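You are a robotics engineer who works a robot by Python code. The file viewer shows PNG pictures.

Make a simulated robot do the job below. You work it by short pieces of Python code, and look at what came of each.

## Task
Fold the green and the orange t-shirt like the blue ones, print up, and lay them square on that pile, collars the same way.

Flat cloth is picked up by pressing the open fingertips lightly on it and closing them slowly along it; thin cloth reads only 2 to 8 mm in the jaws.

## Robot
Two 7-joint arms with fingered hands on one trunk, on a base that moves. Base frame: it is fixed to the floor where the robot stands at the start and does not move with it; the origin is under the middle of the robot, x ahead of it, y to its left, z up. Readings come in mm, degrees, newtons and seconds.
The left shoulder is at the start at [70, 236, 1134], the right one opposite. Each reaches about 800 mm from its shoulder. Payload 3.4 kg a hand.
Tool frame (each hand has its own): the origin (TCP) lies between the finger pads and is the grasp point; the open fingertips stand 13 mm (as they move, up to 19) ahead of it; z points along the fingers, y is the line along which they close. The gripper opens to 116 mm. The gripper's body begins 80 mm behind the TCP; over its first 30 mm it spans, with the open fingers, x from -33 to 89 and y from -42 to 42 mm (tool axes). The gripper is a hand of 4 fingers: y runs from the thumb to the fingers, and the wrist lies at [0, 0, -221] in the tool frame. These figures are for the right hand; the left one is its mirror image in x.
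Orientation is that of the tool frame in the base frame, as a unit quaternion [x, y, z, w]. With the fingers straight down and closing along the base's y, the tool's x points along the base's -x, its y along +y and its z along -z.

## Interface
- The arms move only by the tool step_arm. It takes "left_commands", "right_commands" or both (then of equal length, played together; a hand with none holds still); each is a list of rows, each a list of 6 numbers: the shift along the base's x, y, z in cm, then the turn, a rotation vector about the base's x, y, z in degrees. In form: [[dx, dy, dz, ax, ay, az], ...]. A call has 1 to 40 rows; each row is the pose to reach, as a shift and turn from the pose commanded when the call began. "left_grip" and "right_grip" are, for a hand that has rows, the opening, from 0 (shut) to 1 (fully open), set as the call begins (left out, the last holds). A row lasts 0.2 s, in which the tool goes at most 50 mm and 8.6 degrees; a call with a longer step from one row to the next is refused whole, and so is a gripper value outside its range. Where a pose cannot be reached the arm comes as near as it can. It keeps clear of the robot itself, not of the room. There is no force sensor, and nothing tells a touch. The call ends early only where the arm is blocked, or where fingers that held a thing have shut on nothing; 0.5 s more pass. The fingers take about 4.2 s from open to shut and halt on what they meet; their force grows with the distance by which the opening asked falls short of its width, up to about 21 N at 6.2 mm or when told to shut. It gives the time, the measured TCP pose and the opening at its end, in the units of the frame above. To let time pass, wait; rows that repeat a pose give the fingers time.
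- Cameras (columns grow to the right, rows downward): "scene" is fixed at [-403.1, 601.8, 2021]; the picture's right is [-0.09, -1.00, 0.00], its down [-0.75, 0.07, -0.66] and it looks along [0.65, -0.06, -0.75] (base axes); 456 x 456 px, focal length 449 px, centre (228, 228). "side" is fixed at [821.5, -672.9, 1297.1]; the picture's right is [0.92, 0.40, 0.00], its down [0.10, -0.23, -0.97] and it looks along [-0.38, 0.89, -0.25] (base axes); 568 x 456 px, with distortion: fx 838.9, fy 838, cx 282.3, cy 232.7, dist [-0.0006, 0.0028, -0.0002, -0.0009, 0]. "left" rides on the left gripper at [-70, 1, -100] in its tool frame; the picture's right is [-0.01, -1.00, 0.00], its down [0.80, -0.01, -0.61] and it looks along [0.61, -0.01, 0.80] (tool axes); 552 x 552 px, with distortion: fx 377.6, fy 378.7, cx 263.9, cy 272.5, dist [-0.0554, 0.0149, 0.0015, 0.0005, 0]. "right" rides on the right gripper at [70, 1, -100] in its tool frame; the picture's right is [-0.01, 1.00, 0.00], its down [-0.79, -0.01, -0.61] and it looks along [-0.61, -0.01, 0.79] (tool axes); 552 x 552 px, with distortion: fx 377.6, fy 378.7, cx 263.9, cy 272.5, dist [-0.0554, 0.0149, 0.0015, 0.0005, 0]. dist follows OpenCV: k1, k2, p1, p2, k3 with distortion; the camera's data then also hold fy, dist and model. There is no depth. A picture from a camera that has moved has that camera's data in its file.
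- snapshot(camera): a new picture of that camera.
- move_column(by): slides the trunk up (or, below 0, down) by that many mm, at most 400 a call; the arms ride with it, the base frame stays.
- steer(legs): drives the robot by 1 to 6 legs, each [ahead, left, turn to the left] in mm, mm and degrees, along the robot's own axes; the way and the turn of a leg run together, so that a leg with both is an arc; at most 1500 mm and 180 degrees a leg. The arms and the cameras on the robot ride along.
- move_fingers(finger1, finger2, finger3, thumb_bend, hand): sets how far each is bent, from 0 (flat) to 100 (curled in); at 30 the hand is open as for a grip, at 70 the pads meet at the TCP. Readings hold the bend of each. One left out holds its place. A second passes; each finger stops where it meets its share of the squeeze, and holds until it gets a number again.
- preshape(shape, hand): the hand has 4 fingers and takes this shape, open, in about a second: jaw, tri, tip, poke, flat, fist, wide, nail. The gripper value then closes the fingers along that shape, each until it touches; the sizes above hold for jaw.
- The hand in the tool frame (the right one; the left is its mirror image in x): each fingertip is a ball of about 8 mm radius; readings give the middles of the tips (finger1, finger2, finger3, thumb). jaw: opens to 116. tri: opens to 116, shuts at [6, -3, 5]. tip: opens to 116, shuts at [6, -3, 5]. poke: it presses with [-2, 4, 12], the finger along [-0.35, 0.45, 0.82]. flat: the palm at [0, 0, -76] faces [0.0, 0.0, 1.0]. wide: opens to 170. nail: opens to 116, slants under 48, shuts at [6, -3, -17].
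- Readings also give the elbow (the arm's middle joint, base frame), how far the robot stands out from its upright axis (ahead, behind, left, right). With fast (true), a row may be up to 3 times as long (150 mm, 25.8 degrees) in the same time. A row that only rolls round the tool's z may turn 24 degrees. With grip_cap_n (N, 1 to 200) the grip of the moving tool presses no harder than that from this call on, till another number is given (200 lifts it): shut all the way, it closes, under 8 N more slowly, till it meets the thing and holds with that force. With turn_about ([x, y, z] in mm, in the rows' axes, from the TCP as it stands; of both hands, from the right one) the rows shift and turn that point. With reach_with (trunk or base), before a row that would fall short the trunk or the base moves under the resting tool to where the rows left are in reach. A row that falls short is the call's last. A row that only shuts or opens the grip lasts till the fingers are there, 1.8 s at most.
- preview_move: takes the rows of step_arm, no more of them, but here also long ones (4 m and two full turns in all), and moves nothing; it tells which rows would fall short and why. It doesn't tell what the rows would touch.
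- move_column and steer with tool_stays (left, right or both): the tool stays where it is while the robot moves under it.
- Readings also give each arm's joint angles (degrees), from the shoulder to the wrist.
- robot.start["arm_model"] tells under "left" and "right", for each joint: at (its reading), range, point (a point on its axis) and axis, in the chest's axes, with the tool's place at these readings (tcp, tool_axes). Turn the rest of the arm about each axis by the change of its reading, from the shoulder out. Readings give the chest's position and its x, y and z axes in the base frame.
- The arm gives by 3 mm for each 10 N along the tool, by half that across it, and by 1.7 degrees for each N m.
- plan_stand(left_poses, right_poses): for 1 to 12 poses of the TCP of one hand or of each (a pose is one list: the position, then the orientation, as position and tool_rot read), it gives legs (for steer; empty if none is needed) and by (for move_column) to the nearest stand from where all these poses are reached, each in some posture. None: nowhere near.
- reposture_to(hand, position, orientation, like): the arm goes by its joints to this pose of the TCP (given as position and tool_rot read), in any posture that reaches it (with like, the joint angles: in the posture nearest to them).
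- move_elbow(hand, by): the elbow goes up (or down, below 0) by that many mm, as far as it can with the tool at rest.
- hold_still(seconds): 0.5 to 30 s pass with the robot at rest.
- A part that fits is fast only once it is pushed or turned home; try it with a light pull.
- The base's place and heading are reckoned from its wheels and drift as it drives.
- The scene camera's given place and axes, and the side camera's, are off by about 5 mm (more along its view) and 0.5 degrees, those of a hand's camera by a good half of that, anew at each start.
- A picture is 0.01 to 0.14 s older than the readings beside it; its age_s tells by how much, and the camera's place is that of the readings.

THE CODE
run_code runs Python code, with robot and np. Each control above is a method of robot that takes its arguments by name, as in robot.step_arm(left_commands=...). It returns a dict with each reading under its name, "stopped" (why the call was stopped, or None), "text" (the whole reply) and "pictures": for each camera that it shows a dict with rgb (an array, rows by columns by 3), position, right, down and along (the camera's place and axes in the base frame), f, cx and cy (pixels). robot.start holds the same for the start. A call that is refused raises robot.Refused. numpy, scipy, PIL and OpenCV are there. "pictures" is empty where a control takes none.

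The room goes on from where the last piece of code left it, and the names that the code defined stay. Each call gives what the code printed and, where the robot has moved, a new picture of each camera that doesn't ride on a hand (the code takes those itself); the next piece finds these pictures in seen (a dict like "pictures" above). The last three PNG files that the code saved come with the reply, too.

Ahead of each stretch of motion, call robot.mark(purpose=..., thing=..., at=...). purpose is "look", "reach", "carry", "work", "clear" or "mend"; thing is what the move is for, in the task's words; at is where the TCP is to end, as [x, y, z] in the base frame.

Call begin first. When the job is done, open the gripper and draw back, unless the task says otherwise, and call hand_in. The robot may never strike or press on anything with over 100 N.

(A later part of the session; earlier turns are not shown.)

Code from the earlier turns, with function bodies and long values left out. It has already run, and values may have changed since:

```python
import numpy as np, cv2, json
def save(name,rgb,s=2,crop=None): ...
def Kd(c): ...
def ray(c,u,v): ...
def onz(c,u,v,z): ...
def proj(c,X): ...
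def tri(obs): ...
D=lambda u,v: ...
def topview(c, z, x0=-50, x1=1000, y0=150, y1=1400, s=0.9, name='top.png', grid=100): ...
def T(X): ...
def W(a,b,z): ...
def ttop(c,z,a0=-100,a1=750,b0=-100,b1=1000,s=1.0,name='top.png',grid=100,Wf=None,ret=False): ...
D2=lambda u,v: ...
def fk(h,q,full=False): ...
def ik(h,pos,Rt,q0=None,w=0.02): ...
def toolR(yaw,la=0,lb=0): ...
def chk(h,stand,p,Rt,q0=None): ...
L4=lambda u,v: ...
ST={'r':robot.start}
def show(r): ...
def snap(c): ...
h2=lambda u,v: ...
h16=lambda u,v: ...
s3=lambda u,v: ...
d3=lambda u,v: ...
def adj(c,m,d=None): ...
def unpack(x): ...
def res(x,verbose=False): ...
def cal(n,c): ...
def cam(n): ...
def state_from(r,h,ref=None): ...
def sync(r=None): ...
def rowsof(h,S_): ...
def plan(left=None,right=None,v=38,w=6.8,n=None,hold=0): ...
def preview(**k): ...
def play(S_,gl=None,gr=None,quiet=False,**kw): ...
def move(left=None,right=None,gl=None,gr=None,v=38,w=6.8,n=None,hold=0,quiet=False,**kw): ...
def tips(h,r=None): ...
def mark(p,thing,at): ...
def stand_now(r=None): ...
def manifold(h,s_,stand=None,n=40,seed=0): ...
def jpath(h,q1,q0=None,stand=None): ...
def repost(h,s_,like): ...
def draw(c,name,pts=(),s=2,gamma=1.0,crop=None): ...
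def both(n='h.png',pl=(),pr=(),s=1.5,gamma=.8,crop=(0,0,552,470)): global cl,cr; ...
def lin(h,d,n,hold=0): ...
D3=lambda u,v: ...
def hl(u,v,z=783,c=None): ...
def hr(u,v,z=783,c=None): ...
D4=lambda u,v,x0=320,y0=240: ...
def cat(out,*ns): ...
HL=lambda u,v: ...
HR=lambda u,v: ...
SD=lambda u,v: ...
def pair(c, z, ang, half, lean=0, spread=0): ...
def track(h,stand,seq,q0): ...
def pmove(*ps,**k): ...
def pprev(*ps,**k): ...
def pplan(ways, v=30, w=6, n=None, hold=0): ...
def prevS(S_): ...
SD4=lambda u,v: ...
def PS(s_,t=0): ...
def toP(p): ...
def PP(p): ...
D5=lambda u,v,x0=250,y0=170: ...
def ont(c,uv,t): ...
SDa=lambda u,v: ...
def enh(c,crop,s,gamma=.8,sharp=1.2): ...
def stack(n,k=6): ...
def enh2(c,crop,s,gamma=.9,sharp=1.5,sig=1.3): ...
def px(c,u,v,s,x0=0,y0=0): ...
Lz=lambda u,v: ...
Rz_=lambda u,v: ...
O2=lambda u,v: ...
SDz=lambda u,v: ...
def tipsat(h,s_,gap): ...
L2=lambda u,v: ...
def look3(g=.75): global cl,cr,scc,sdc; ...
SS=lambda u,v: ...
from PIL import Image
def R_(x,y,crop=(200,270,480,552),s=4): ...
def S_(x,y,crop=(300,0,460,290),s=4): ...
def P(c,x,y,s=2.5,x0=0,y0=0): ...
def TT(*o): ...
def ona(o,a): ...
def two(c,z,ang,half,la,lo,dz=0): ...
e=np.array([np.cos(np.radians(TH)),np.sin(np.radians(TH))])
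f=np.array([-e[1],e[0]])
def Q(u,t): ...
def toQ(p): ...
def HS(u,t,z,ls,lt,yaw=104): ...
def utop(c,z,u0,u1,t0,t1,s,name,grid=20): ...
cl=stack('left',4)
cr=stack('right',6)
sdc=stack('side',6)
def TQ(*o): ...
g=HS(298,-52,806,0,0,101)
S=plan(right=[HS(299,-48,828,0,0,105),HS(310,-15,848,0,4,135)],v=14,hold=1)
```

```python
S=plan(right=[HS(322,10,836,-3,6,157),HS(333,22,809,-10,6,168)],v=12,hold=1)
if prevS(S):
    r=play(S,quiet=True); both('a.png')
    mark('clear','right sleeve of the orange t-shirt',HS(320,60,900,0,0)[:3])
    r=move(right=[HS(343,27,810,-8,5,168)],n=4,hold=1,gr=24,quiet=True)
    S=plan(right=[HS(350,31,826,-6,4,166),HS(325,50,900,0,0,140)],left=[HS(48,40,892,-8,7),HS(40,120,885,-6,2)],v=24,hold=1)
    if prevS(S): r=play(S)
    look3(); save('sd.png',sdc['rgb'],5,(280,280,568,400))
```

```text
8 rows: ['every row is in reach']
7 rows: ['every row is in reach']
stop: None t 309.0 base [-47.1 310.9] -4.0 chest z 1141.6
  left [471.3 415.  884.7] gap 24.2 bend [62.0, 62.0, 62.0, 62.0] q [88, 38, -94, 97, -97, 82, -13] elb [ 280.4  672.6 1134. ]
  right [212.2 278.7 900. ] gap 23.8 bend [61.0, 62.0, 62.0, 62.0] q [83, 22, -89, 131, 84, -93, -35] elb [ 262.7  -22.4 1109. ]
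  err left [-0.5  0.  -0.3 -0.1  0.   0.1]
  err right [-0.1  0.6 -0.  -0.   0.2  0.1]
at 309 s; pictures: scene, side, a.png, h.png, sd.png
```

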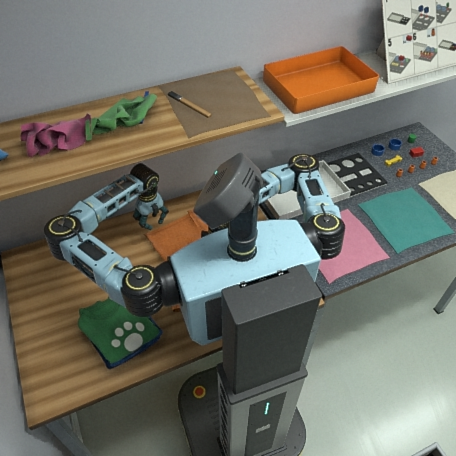

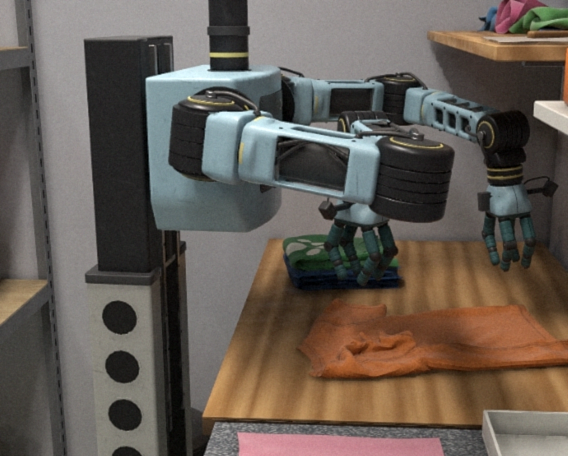

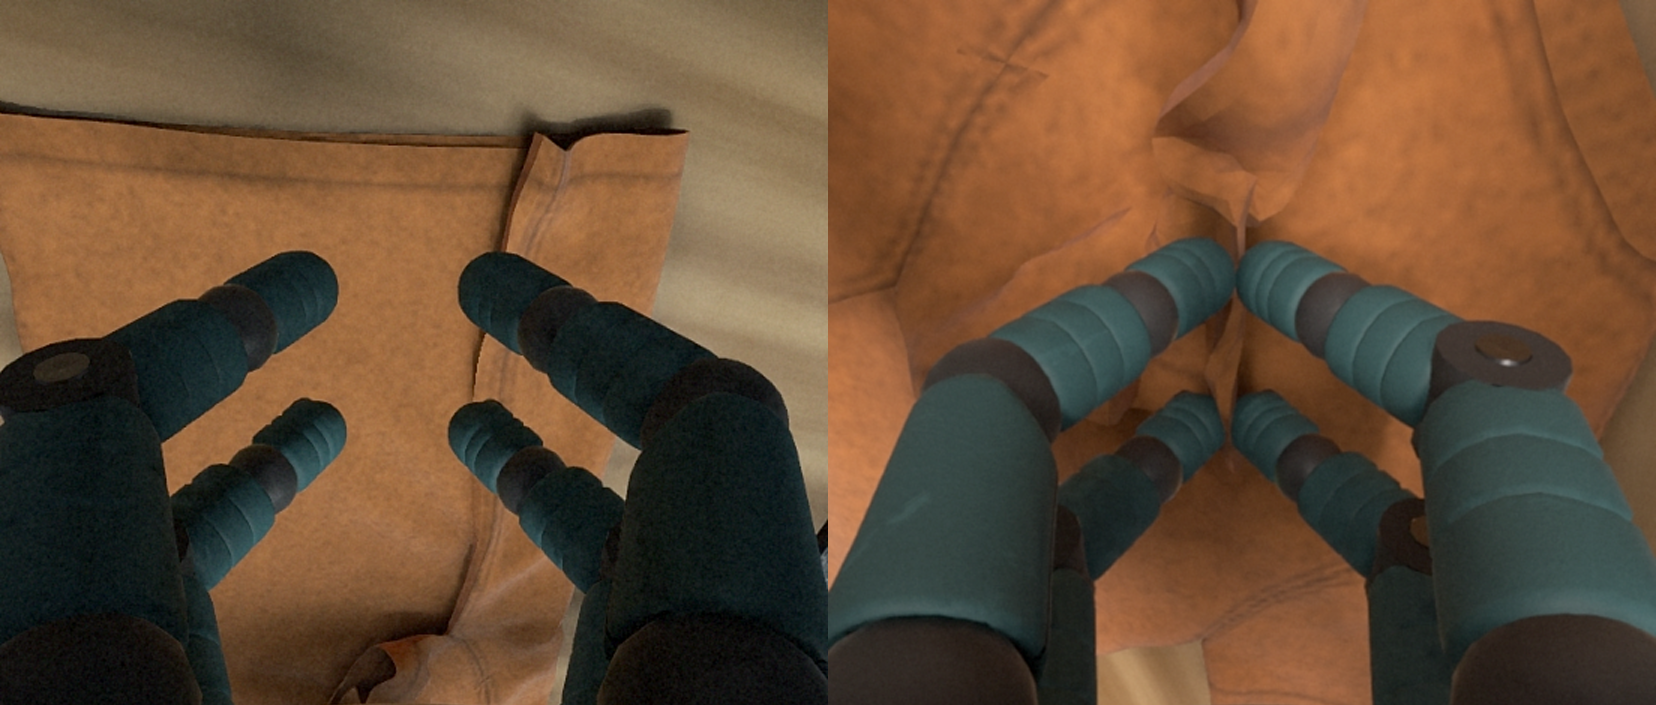

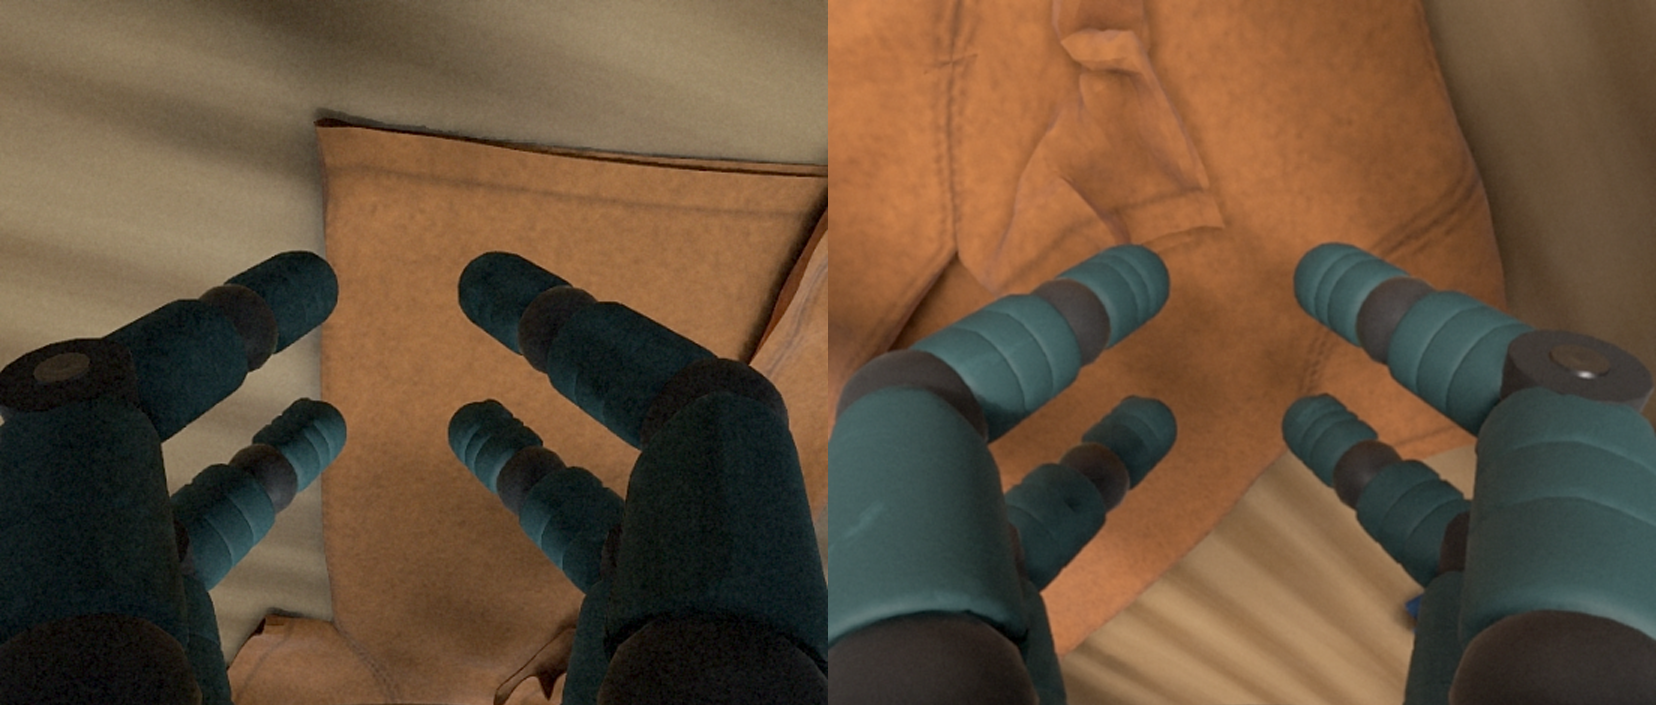

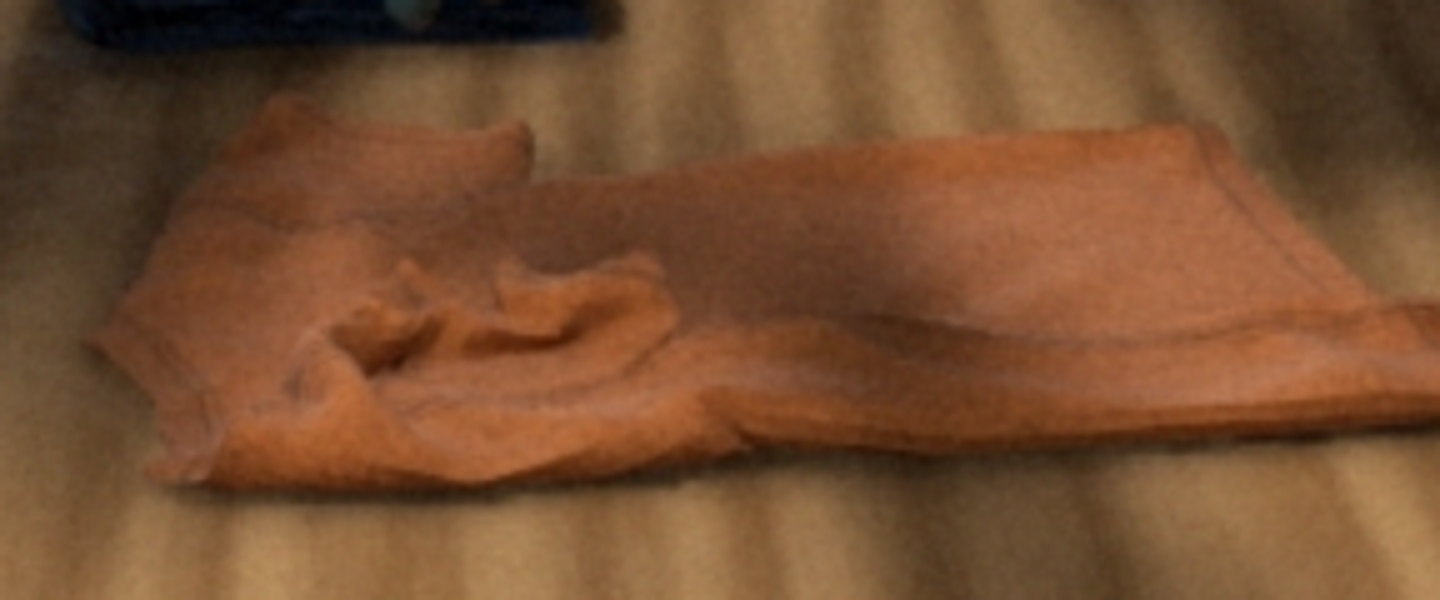

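```python
cl=stack('left',6); cr=stack('right',6); sdc=stack('side',6)
utop(cl,784,-30,340,-110,240,2.6,'a.png')
utop(cr,786,120,440,-110,240,2.6,'b.png')
utop(sdc,784,-30,460,-140,260,2,'c.png')
r=ST['r']; ql=np.array(r['left_joint angles']); qr=np.array(r['right_joint angles'])
for st in [stand_now(),(-100,311,0,1140),(-110,311,4,1140)]:
    print(st)
    track('right',st,[HS(290,185,795,0,-6,95),HS(290,80,880,0,-12,104),HS(290,-15,812,0,-25,115)],qr)
    track('left',st,[HS(30,128,797,-6,0),HS(30,35,810,-8,-20)],ql)
```

```text
(np.float64(-44.2), np.float64(312.0), -4.0, np.float64(1141.6))
right [214, 418, 795, 95, 1, -6] [66, -2, -97, 102, 66, -84, 7] 0.0 [ 256.   93. 1028.]
right [239, 316, 880, 104, 3, -12] [72, 24, -85, 125, 77, -86, -9] 0.0 [ 250.  -32. 1064.]
right [262, 223, 812, 115, 6, -24] [61, 53, -86, 126, 80, -64, -49] 0.0 [ 158. -142. 1053.]
left [480, 425, 797, 104, -6, -1] [81, 35, -99, 89, -104, 74, -15] 0.0 [ 285.  657. 1099.]
left [502, 335, 810, 104, -3, -21] [81, -3, -102, 49, -103, 92, -18] 0.0 [ 304.  482. 1093.]
(-100, 311, 0, 1140)
right [214, 418, 795, 95, 1, -6] [69, 2, -94, 97, 69, -82, 1] 0.0 [ 222.   91. 1038.]
right [239, 316, 880, 104, 3, -12] [74, 28, -83, 118, 80, -84, -16] 0.0 [ 213.  -31. 1073.]
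right [262, 223, 812, 115, 6, -24] [62, 53, -83, 118, 85, -65, -55] 0.0 [ 134. -129. 1055.]
left [480, 425, 797, 104, -6, -1] [80, 19, -97, 64, -99, 73, -29] 0.0 [ 230.  609. 1090.]
left [502, 335, 810, 104, -3, -21] [77, -21, -92, 14, -115, 85, -38] 21.6 [ 206.  421. 1083.]
(-110, 311, 4, 1140)
right [214, 418, 795, 95, 1, -6] [69, 7, -93, 99, 69, -82, 2] 0.0 [ 229.   91. 1039.]
right [239, 316, 880, 104, 3, -12] [74, 33, -83, 120, 80, -84, -15] 0.0 [ 218.  -31. 1075.]
right [262, 223, 812, 115, 6, -24] [62, 59, -83, 120, 86, -63, -54] 0.0 [ 138. -129. 1064.]
left [480, 425, 797, 104, -6, -1] [79, 9, -96, 51, -98, 74, -36] 0.0 [ 209.  582. 1086.]
left [502, 335, 810, 104, -3, -21] [76, -21, -90, 19, -118, 82, -37] 39.2 [ 187.  442. 1083.]
at 309 s; pictures: a.png, b.png, c.png
```

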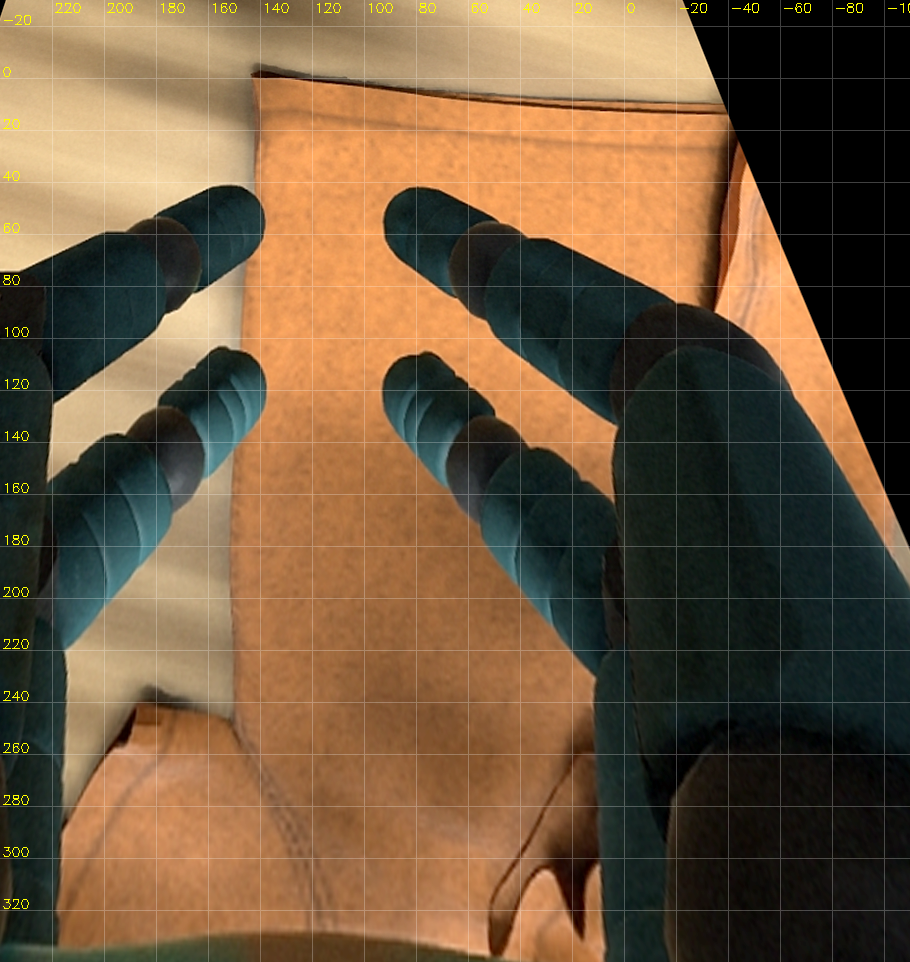

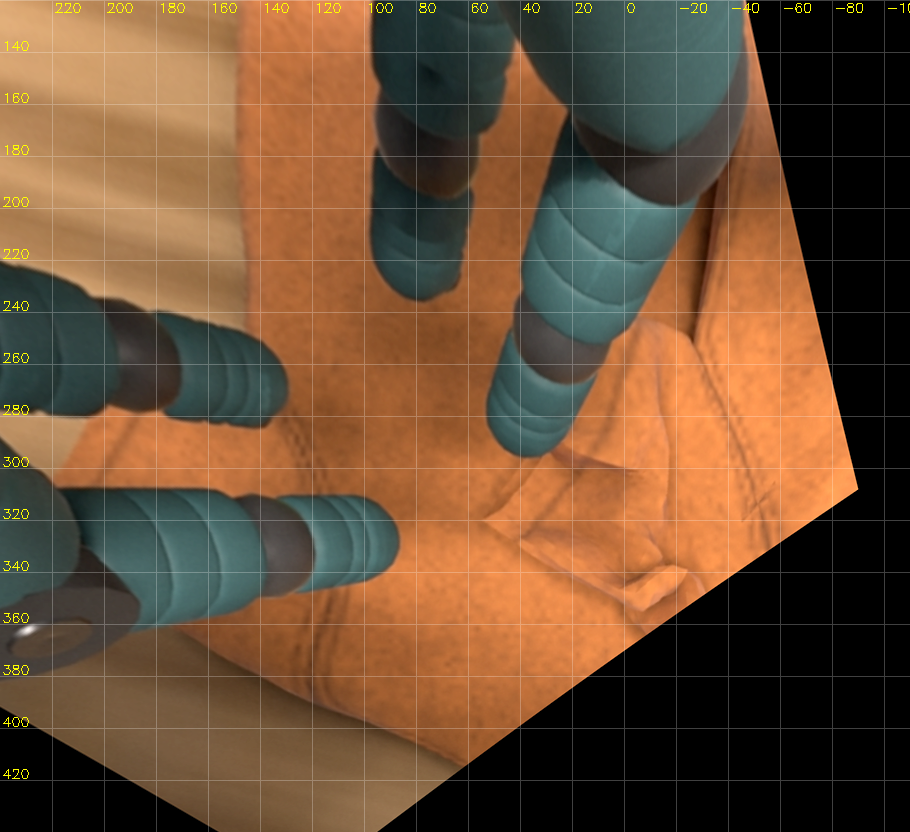

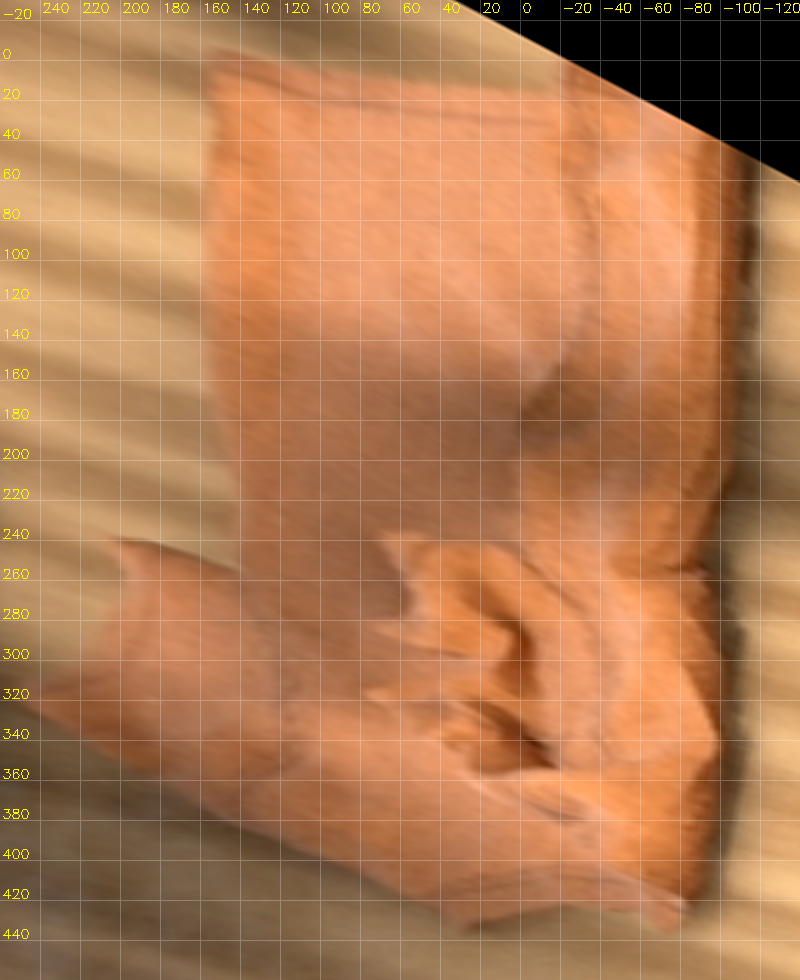

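```python
mark('reach','left side of the orange t-shirt',HS(302,197,795,0,0)[:3])
S=plan(left=[HS(36,123,860,-4,1),HS(33,124,835,-3,0)],right=[HS(310,140,885,0,-2,105),HS(303,195,840,0,-1,78)],v=28,hold=1)
if prevS(S): r=play(S,gl=25,gr=25)
cl=stack('left',4); cr=stack('right',4)
utop(cl,784,-30,120,60,200,5,'a.png'); utop(cr,784,220,370,110,270,5,'b.png'); cat('h.png','a.png','b.png')
```

```text
12 rows: ['every row is in reach']
stop: None t 311.8 base [-47.1 310.9] -4.0 chest z 1141.0
  left [477.  420.8 835.1] gap 25.4 bend [61.0, 61.0, 62.0, 62.0] q [84, 35, -96, 90, -98, 79, -16] elb [ 285.4  659.3 1112. ]
  right [198.4 424.7 840. ] gap 24.6 bend [61.0, 62.0, 62.0, 62.0] q [74, -9, -95, 103, 74, -90, 30] elb [ 265.6  123.4 1067. ]
  err left [-0.7  0.3  0.1 -0.2  0.   0. ]
  err right [-0.1  0.6  0.   0.1  0.2 -0.1]
at 312 s; pictures: scene, side, h.png
```

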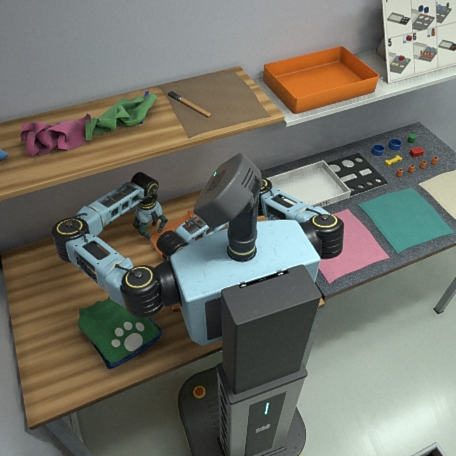

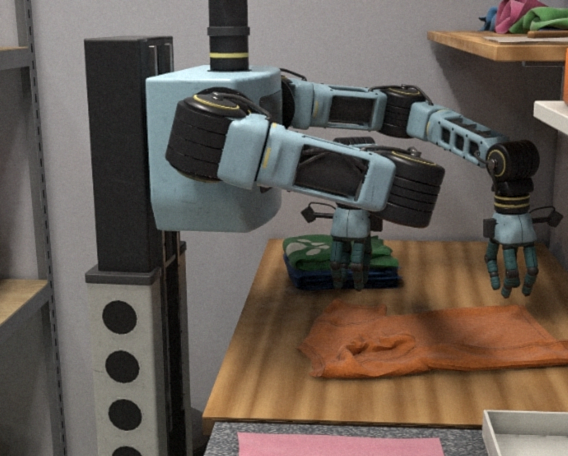

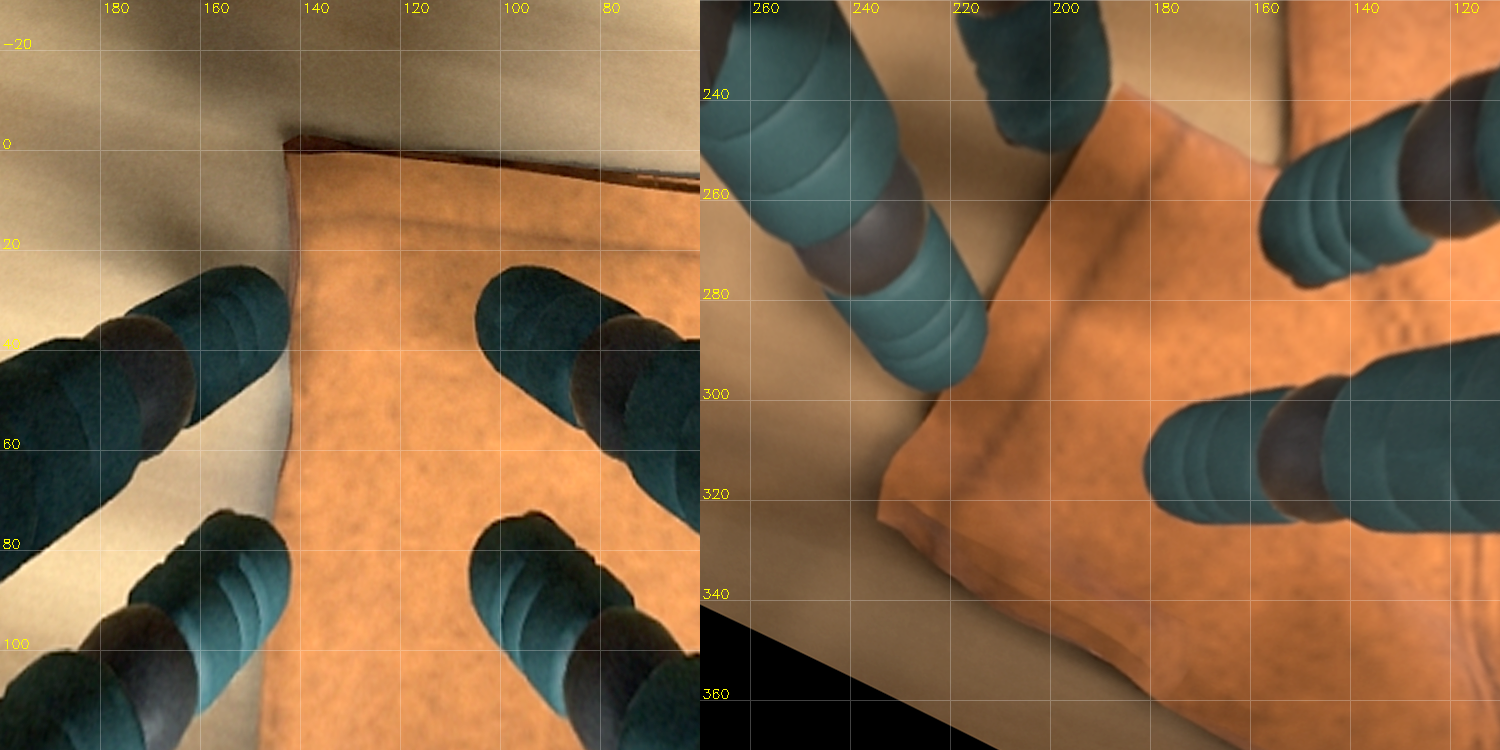

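```python
S=plan(left=[HS(32,124,793.5,-2,0)],right=[HS(302,203,793,0,0,75)],v=16)
if prevS(S):
    r=play(S,quiet=True); print([(toQ(p).tolist(),p[2]) for p in tips('left')],[(toQ(p).tolist(),p[2]) for p in tips('right')])
    dl=-6*f; dr=-3*e-5.2*f
    r=play({'left':lin('left',(*dl,0),4,3),'right':lin('right',(*dr,0),4,3)},gl=0,gr=0)
    both()
```

```text
4 rows: ['every row is in reach']
[([13.8, 144.8], np.float64(792.0)), ([51.8, 144.2], np.float64(790.3)), ([52.0, 103.6], np.float64(790.1)), ([14.1, 102.1], np.float64(791.1))] [([309.4, 231.2], np.float64(789.6)), ([276.2, 211.7], np.float64(789.5)), ([295.9, 177.3], np.float64(790.6)), ([328.4, 194.0], np.float64(789.4))]
stop: None t 315.3 base [-47.1 310.9] -4.0 chest z 1141.0
  left [479.6 414.2 796.1] gap 0.0 bend [68.0, 70.0, 69.0, 70.0] q [80, 32, -98, 84, -100, 75, -18] elb [ 288.5  646.6 1094. ]
  right [195.1 427.3 795.2] gap 0.0 bend [69.0, 71.0, 68.0, 70.0] q [70, -10, -101, 98, 70, -86, 32] elb [ 257.7  131.3 1047. ]
  err left [-0.5 -0.8  2.6 -0.1 -0.1  0.3]
  err right [-0.8  1.   2.2 -0.1  0.1  0.2]
at 315 s; pictures: scene, side, h.png
```

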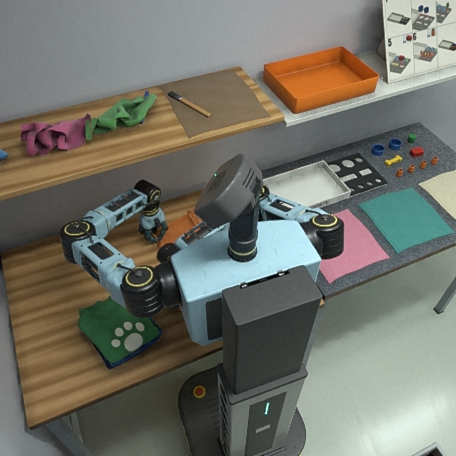

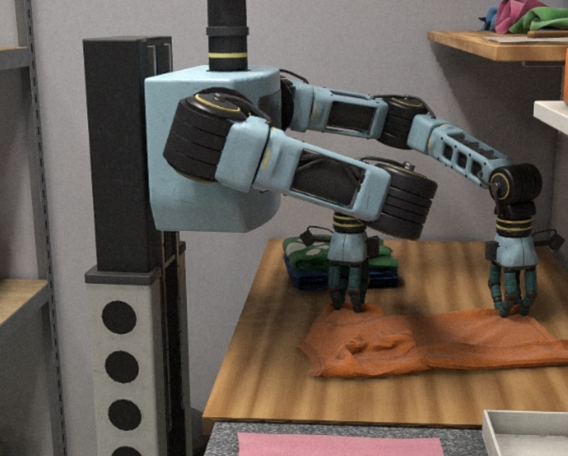

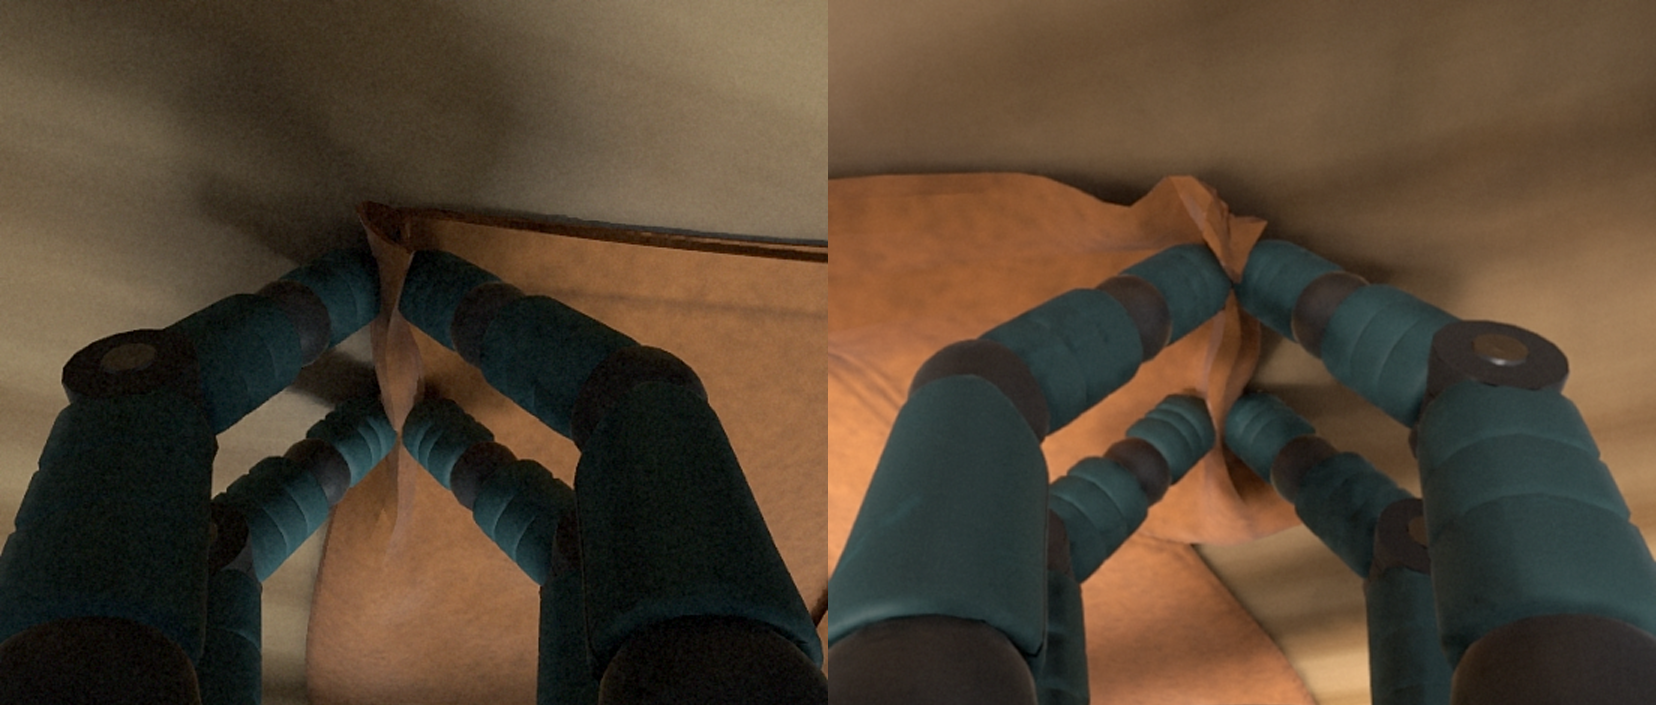

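```python
L=[HS(32,116,803,-2,0),HS(32,104,818,-3,-3),HS(33,80,828,-4,-8),HS(34,58,820,-5,-13),HS(35,47,807,-6,-16)]
Rr=[HS(305,190,820,0,-2,78),HS(306,152,870,0,-6,88),HS(307,80,892,0,-13,104),HS(307,8,866,0,-20,122),HS(307,-24,824,0,-24,132)]
mark('work','left side of the orange t-shirt',Rr[-1][:3])
S=plan(left=L,right=Rr,v=20,w=5,hold=1)
if prevS(S):
    r=play(S)
    look3(); save('sd.png',sdc['rgb'],4,(280,260,568,420))
    utop(cl,795,-30,300,-120,140,3,'a.png')
```

```text
18 rows: ['every row is in reach']
stop: None t 320.0 base [-47.1 310.9] -4.0 chest z 1141.1
  left [493.8 344.2 807.4] gap 0.0 bend [68.0, 70.0, 69.0, 70.0] q [82, 5, -102, 60, -101, 89, -15] elb [ 309.7  519.  1098. ]
  right [247.1 211.7 824.2] gap 0.0 bend [69.0, 71.0, 68.0, 70.0] q [66, 57, -90, 132, 80, -64, -63] elb [ 148.9 -152.8 1070. ]
  err left [-0.5 -1.1  0.4 -0.  -0.   0. ]
  err right [-0.5  1.1  0.2 -0.2 -0.   0.2]
at 320 s; pictures: scene, side, h.png, sd.png, a.png
```

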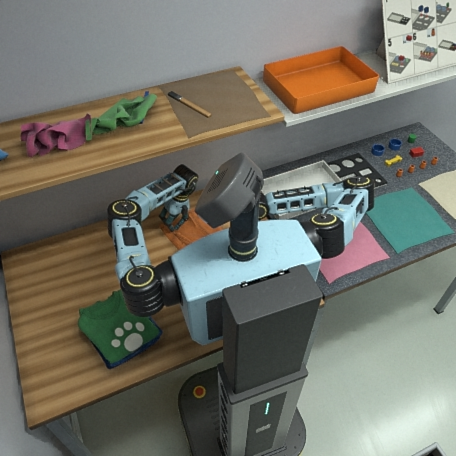

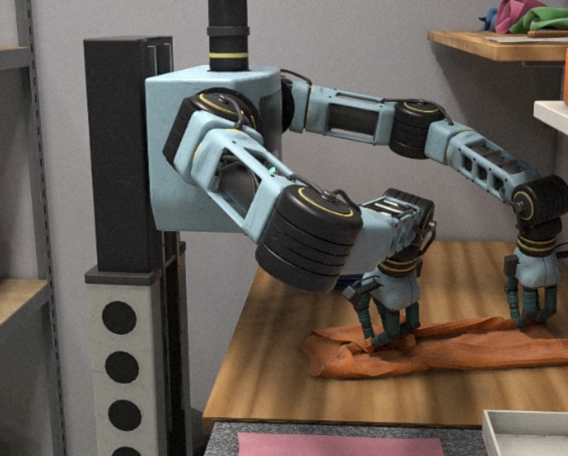

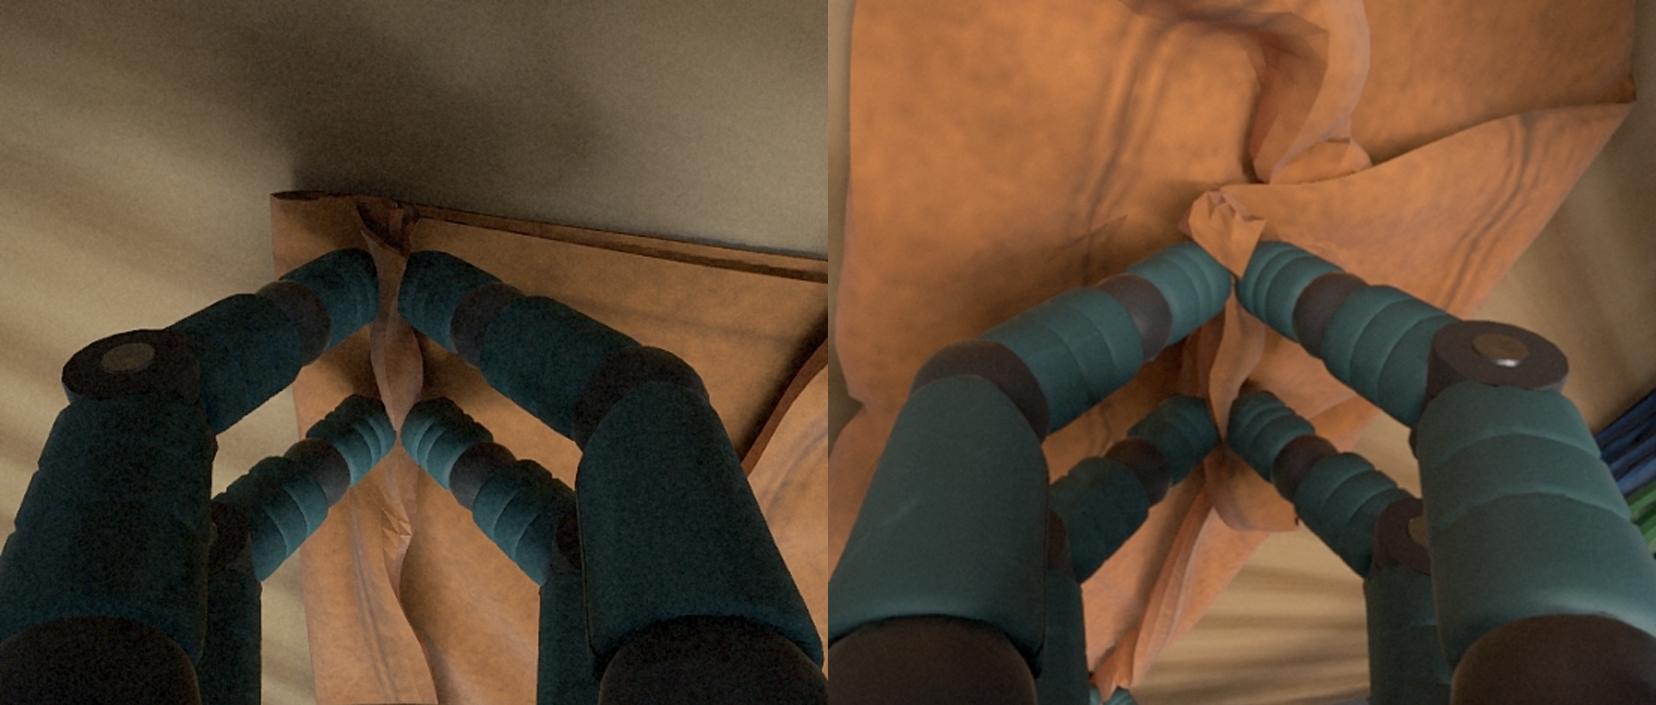

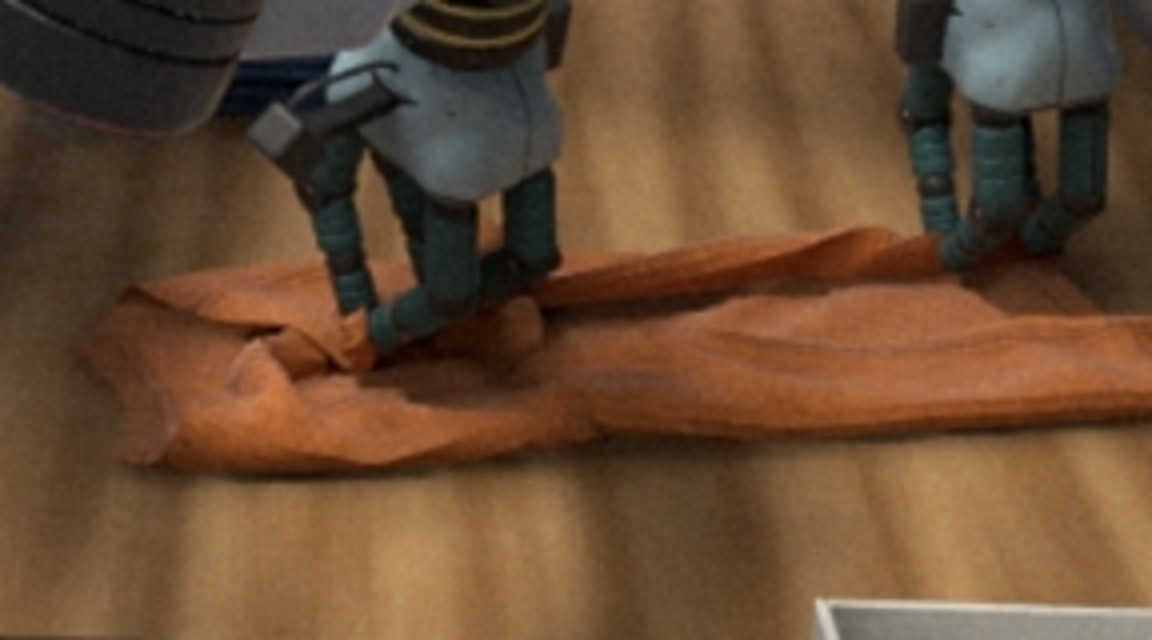

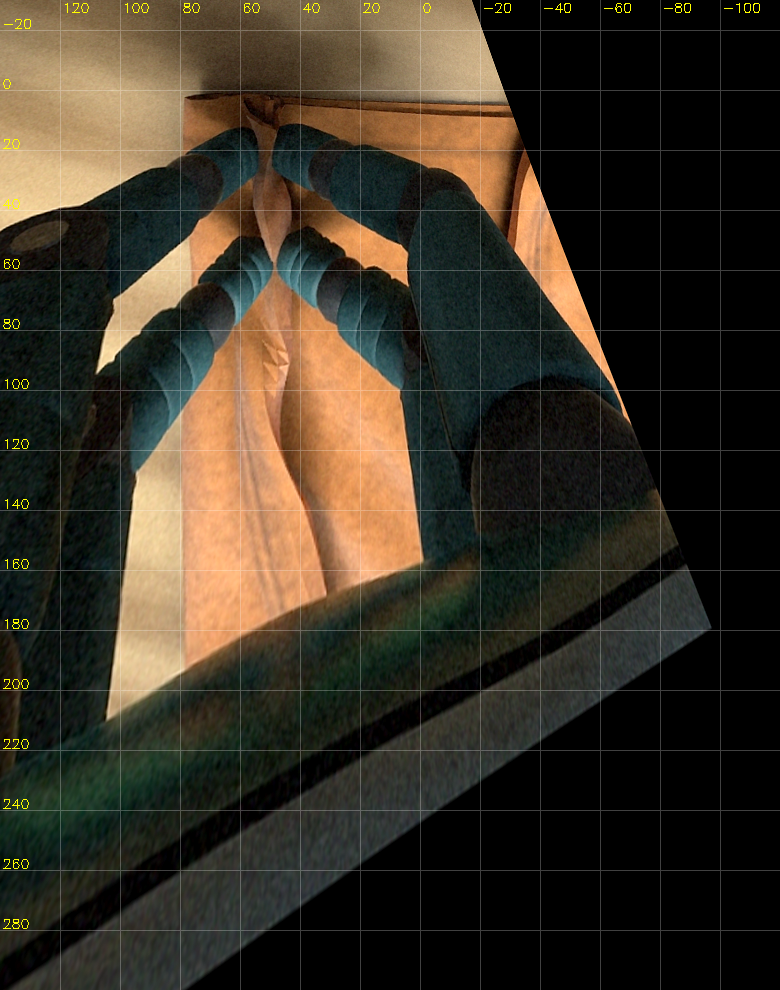

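```python
mark('work','left side of the orange t-shirt',HS(305,-70,825,0,0)[:3])
r=move(left=[HS(35,37,808,-5,-8)],right=[HS(303,-34,824,0,-14,132)],n=4,hold=1,gl=22,gr=22,quiet=True)
L=[HS(36,20,807,-5,-3),HS(37,2,807,-5,-2),HS(40,-4,825,-5,-2),HS(70,10,890,-3,0)]
Rr=[HS(297,-50,822,0,-8,132),HS(290,-64,823,0,-6,131),HS(290,-68,842,0,-5,128),HS(325,-30,905,0,0,110)]
S=plan(left=L,right=Rr,v=15,hold=1)
if prevS(S): r=play(S)
cl=stack('left',4); cr=stack('right',6); sdc=stack('side',6)
Image.fromarray(enh2(cl,(0,0,552,470),2,gamma=.8)).save('a.png')
Image.fromarray(enh2(cr,(0,0,552,470),2,gamma=.9)).save('b.png')
Image.fromarray(enh2(sdc,(280,280,568,400),5,gamma=.9)).save('c.png')
```

```text
12 rows: ['every row is in reach']
stop: None t 324.1 base [-47.1 310.9] -4.0 chest z 1141.6
  left [468.8 301.2 890.5] gap 22.1 bend [62.0, 62.0, 63.0, 63.0] q [88, 15, -92, 79, -95, 87, -8] elb [ 312.5  567.8 1129. ]
  right [231.6 201.5 905.1] gap 22.4 bend [62.0, 62.0, 62.0, 63.0] q [81, 41, -85, 139, 84, -94, -17] elb [ 216.8 -101.9 1107. ]
  err left [-0.5  0.2  0.5 -0.1  0.2 -0.1]
  err right [ 0.   1.   0.1 -0.1  0.   0. ]
at 324 s; pictures: scene, side, a.png, b.png, c.png
```

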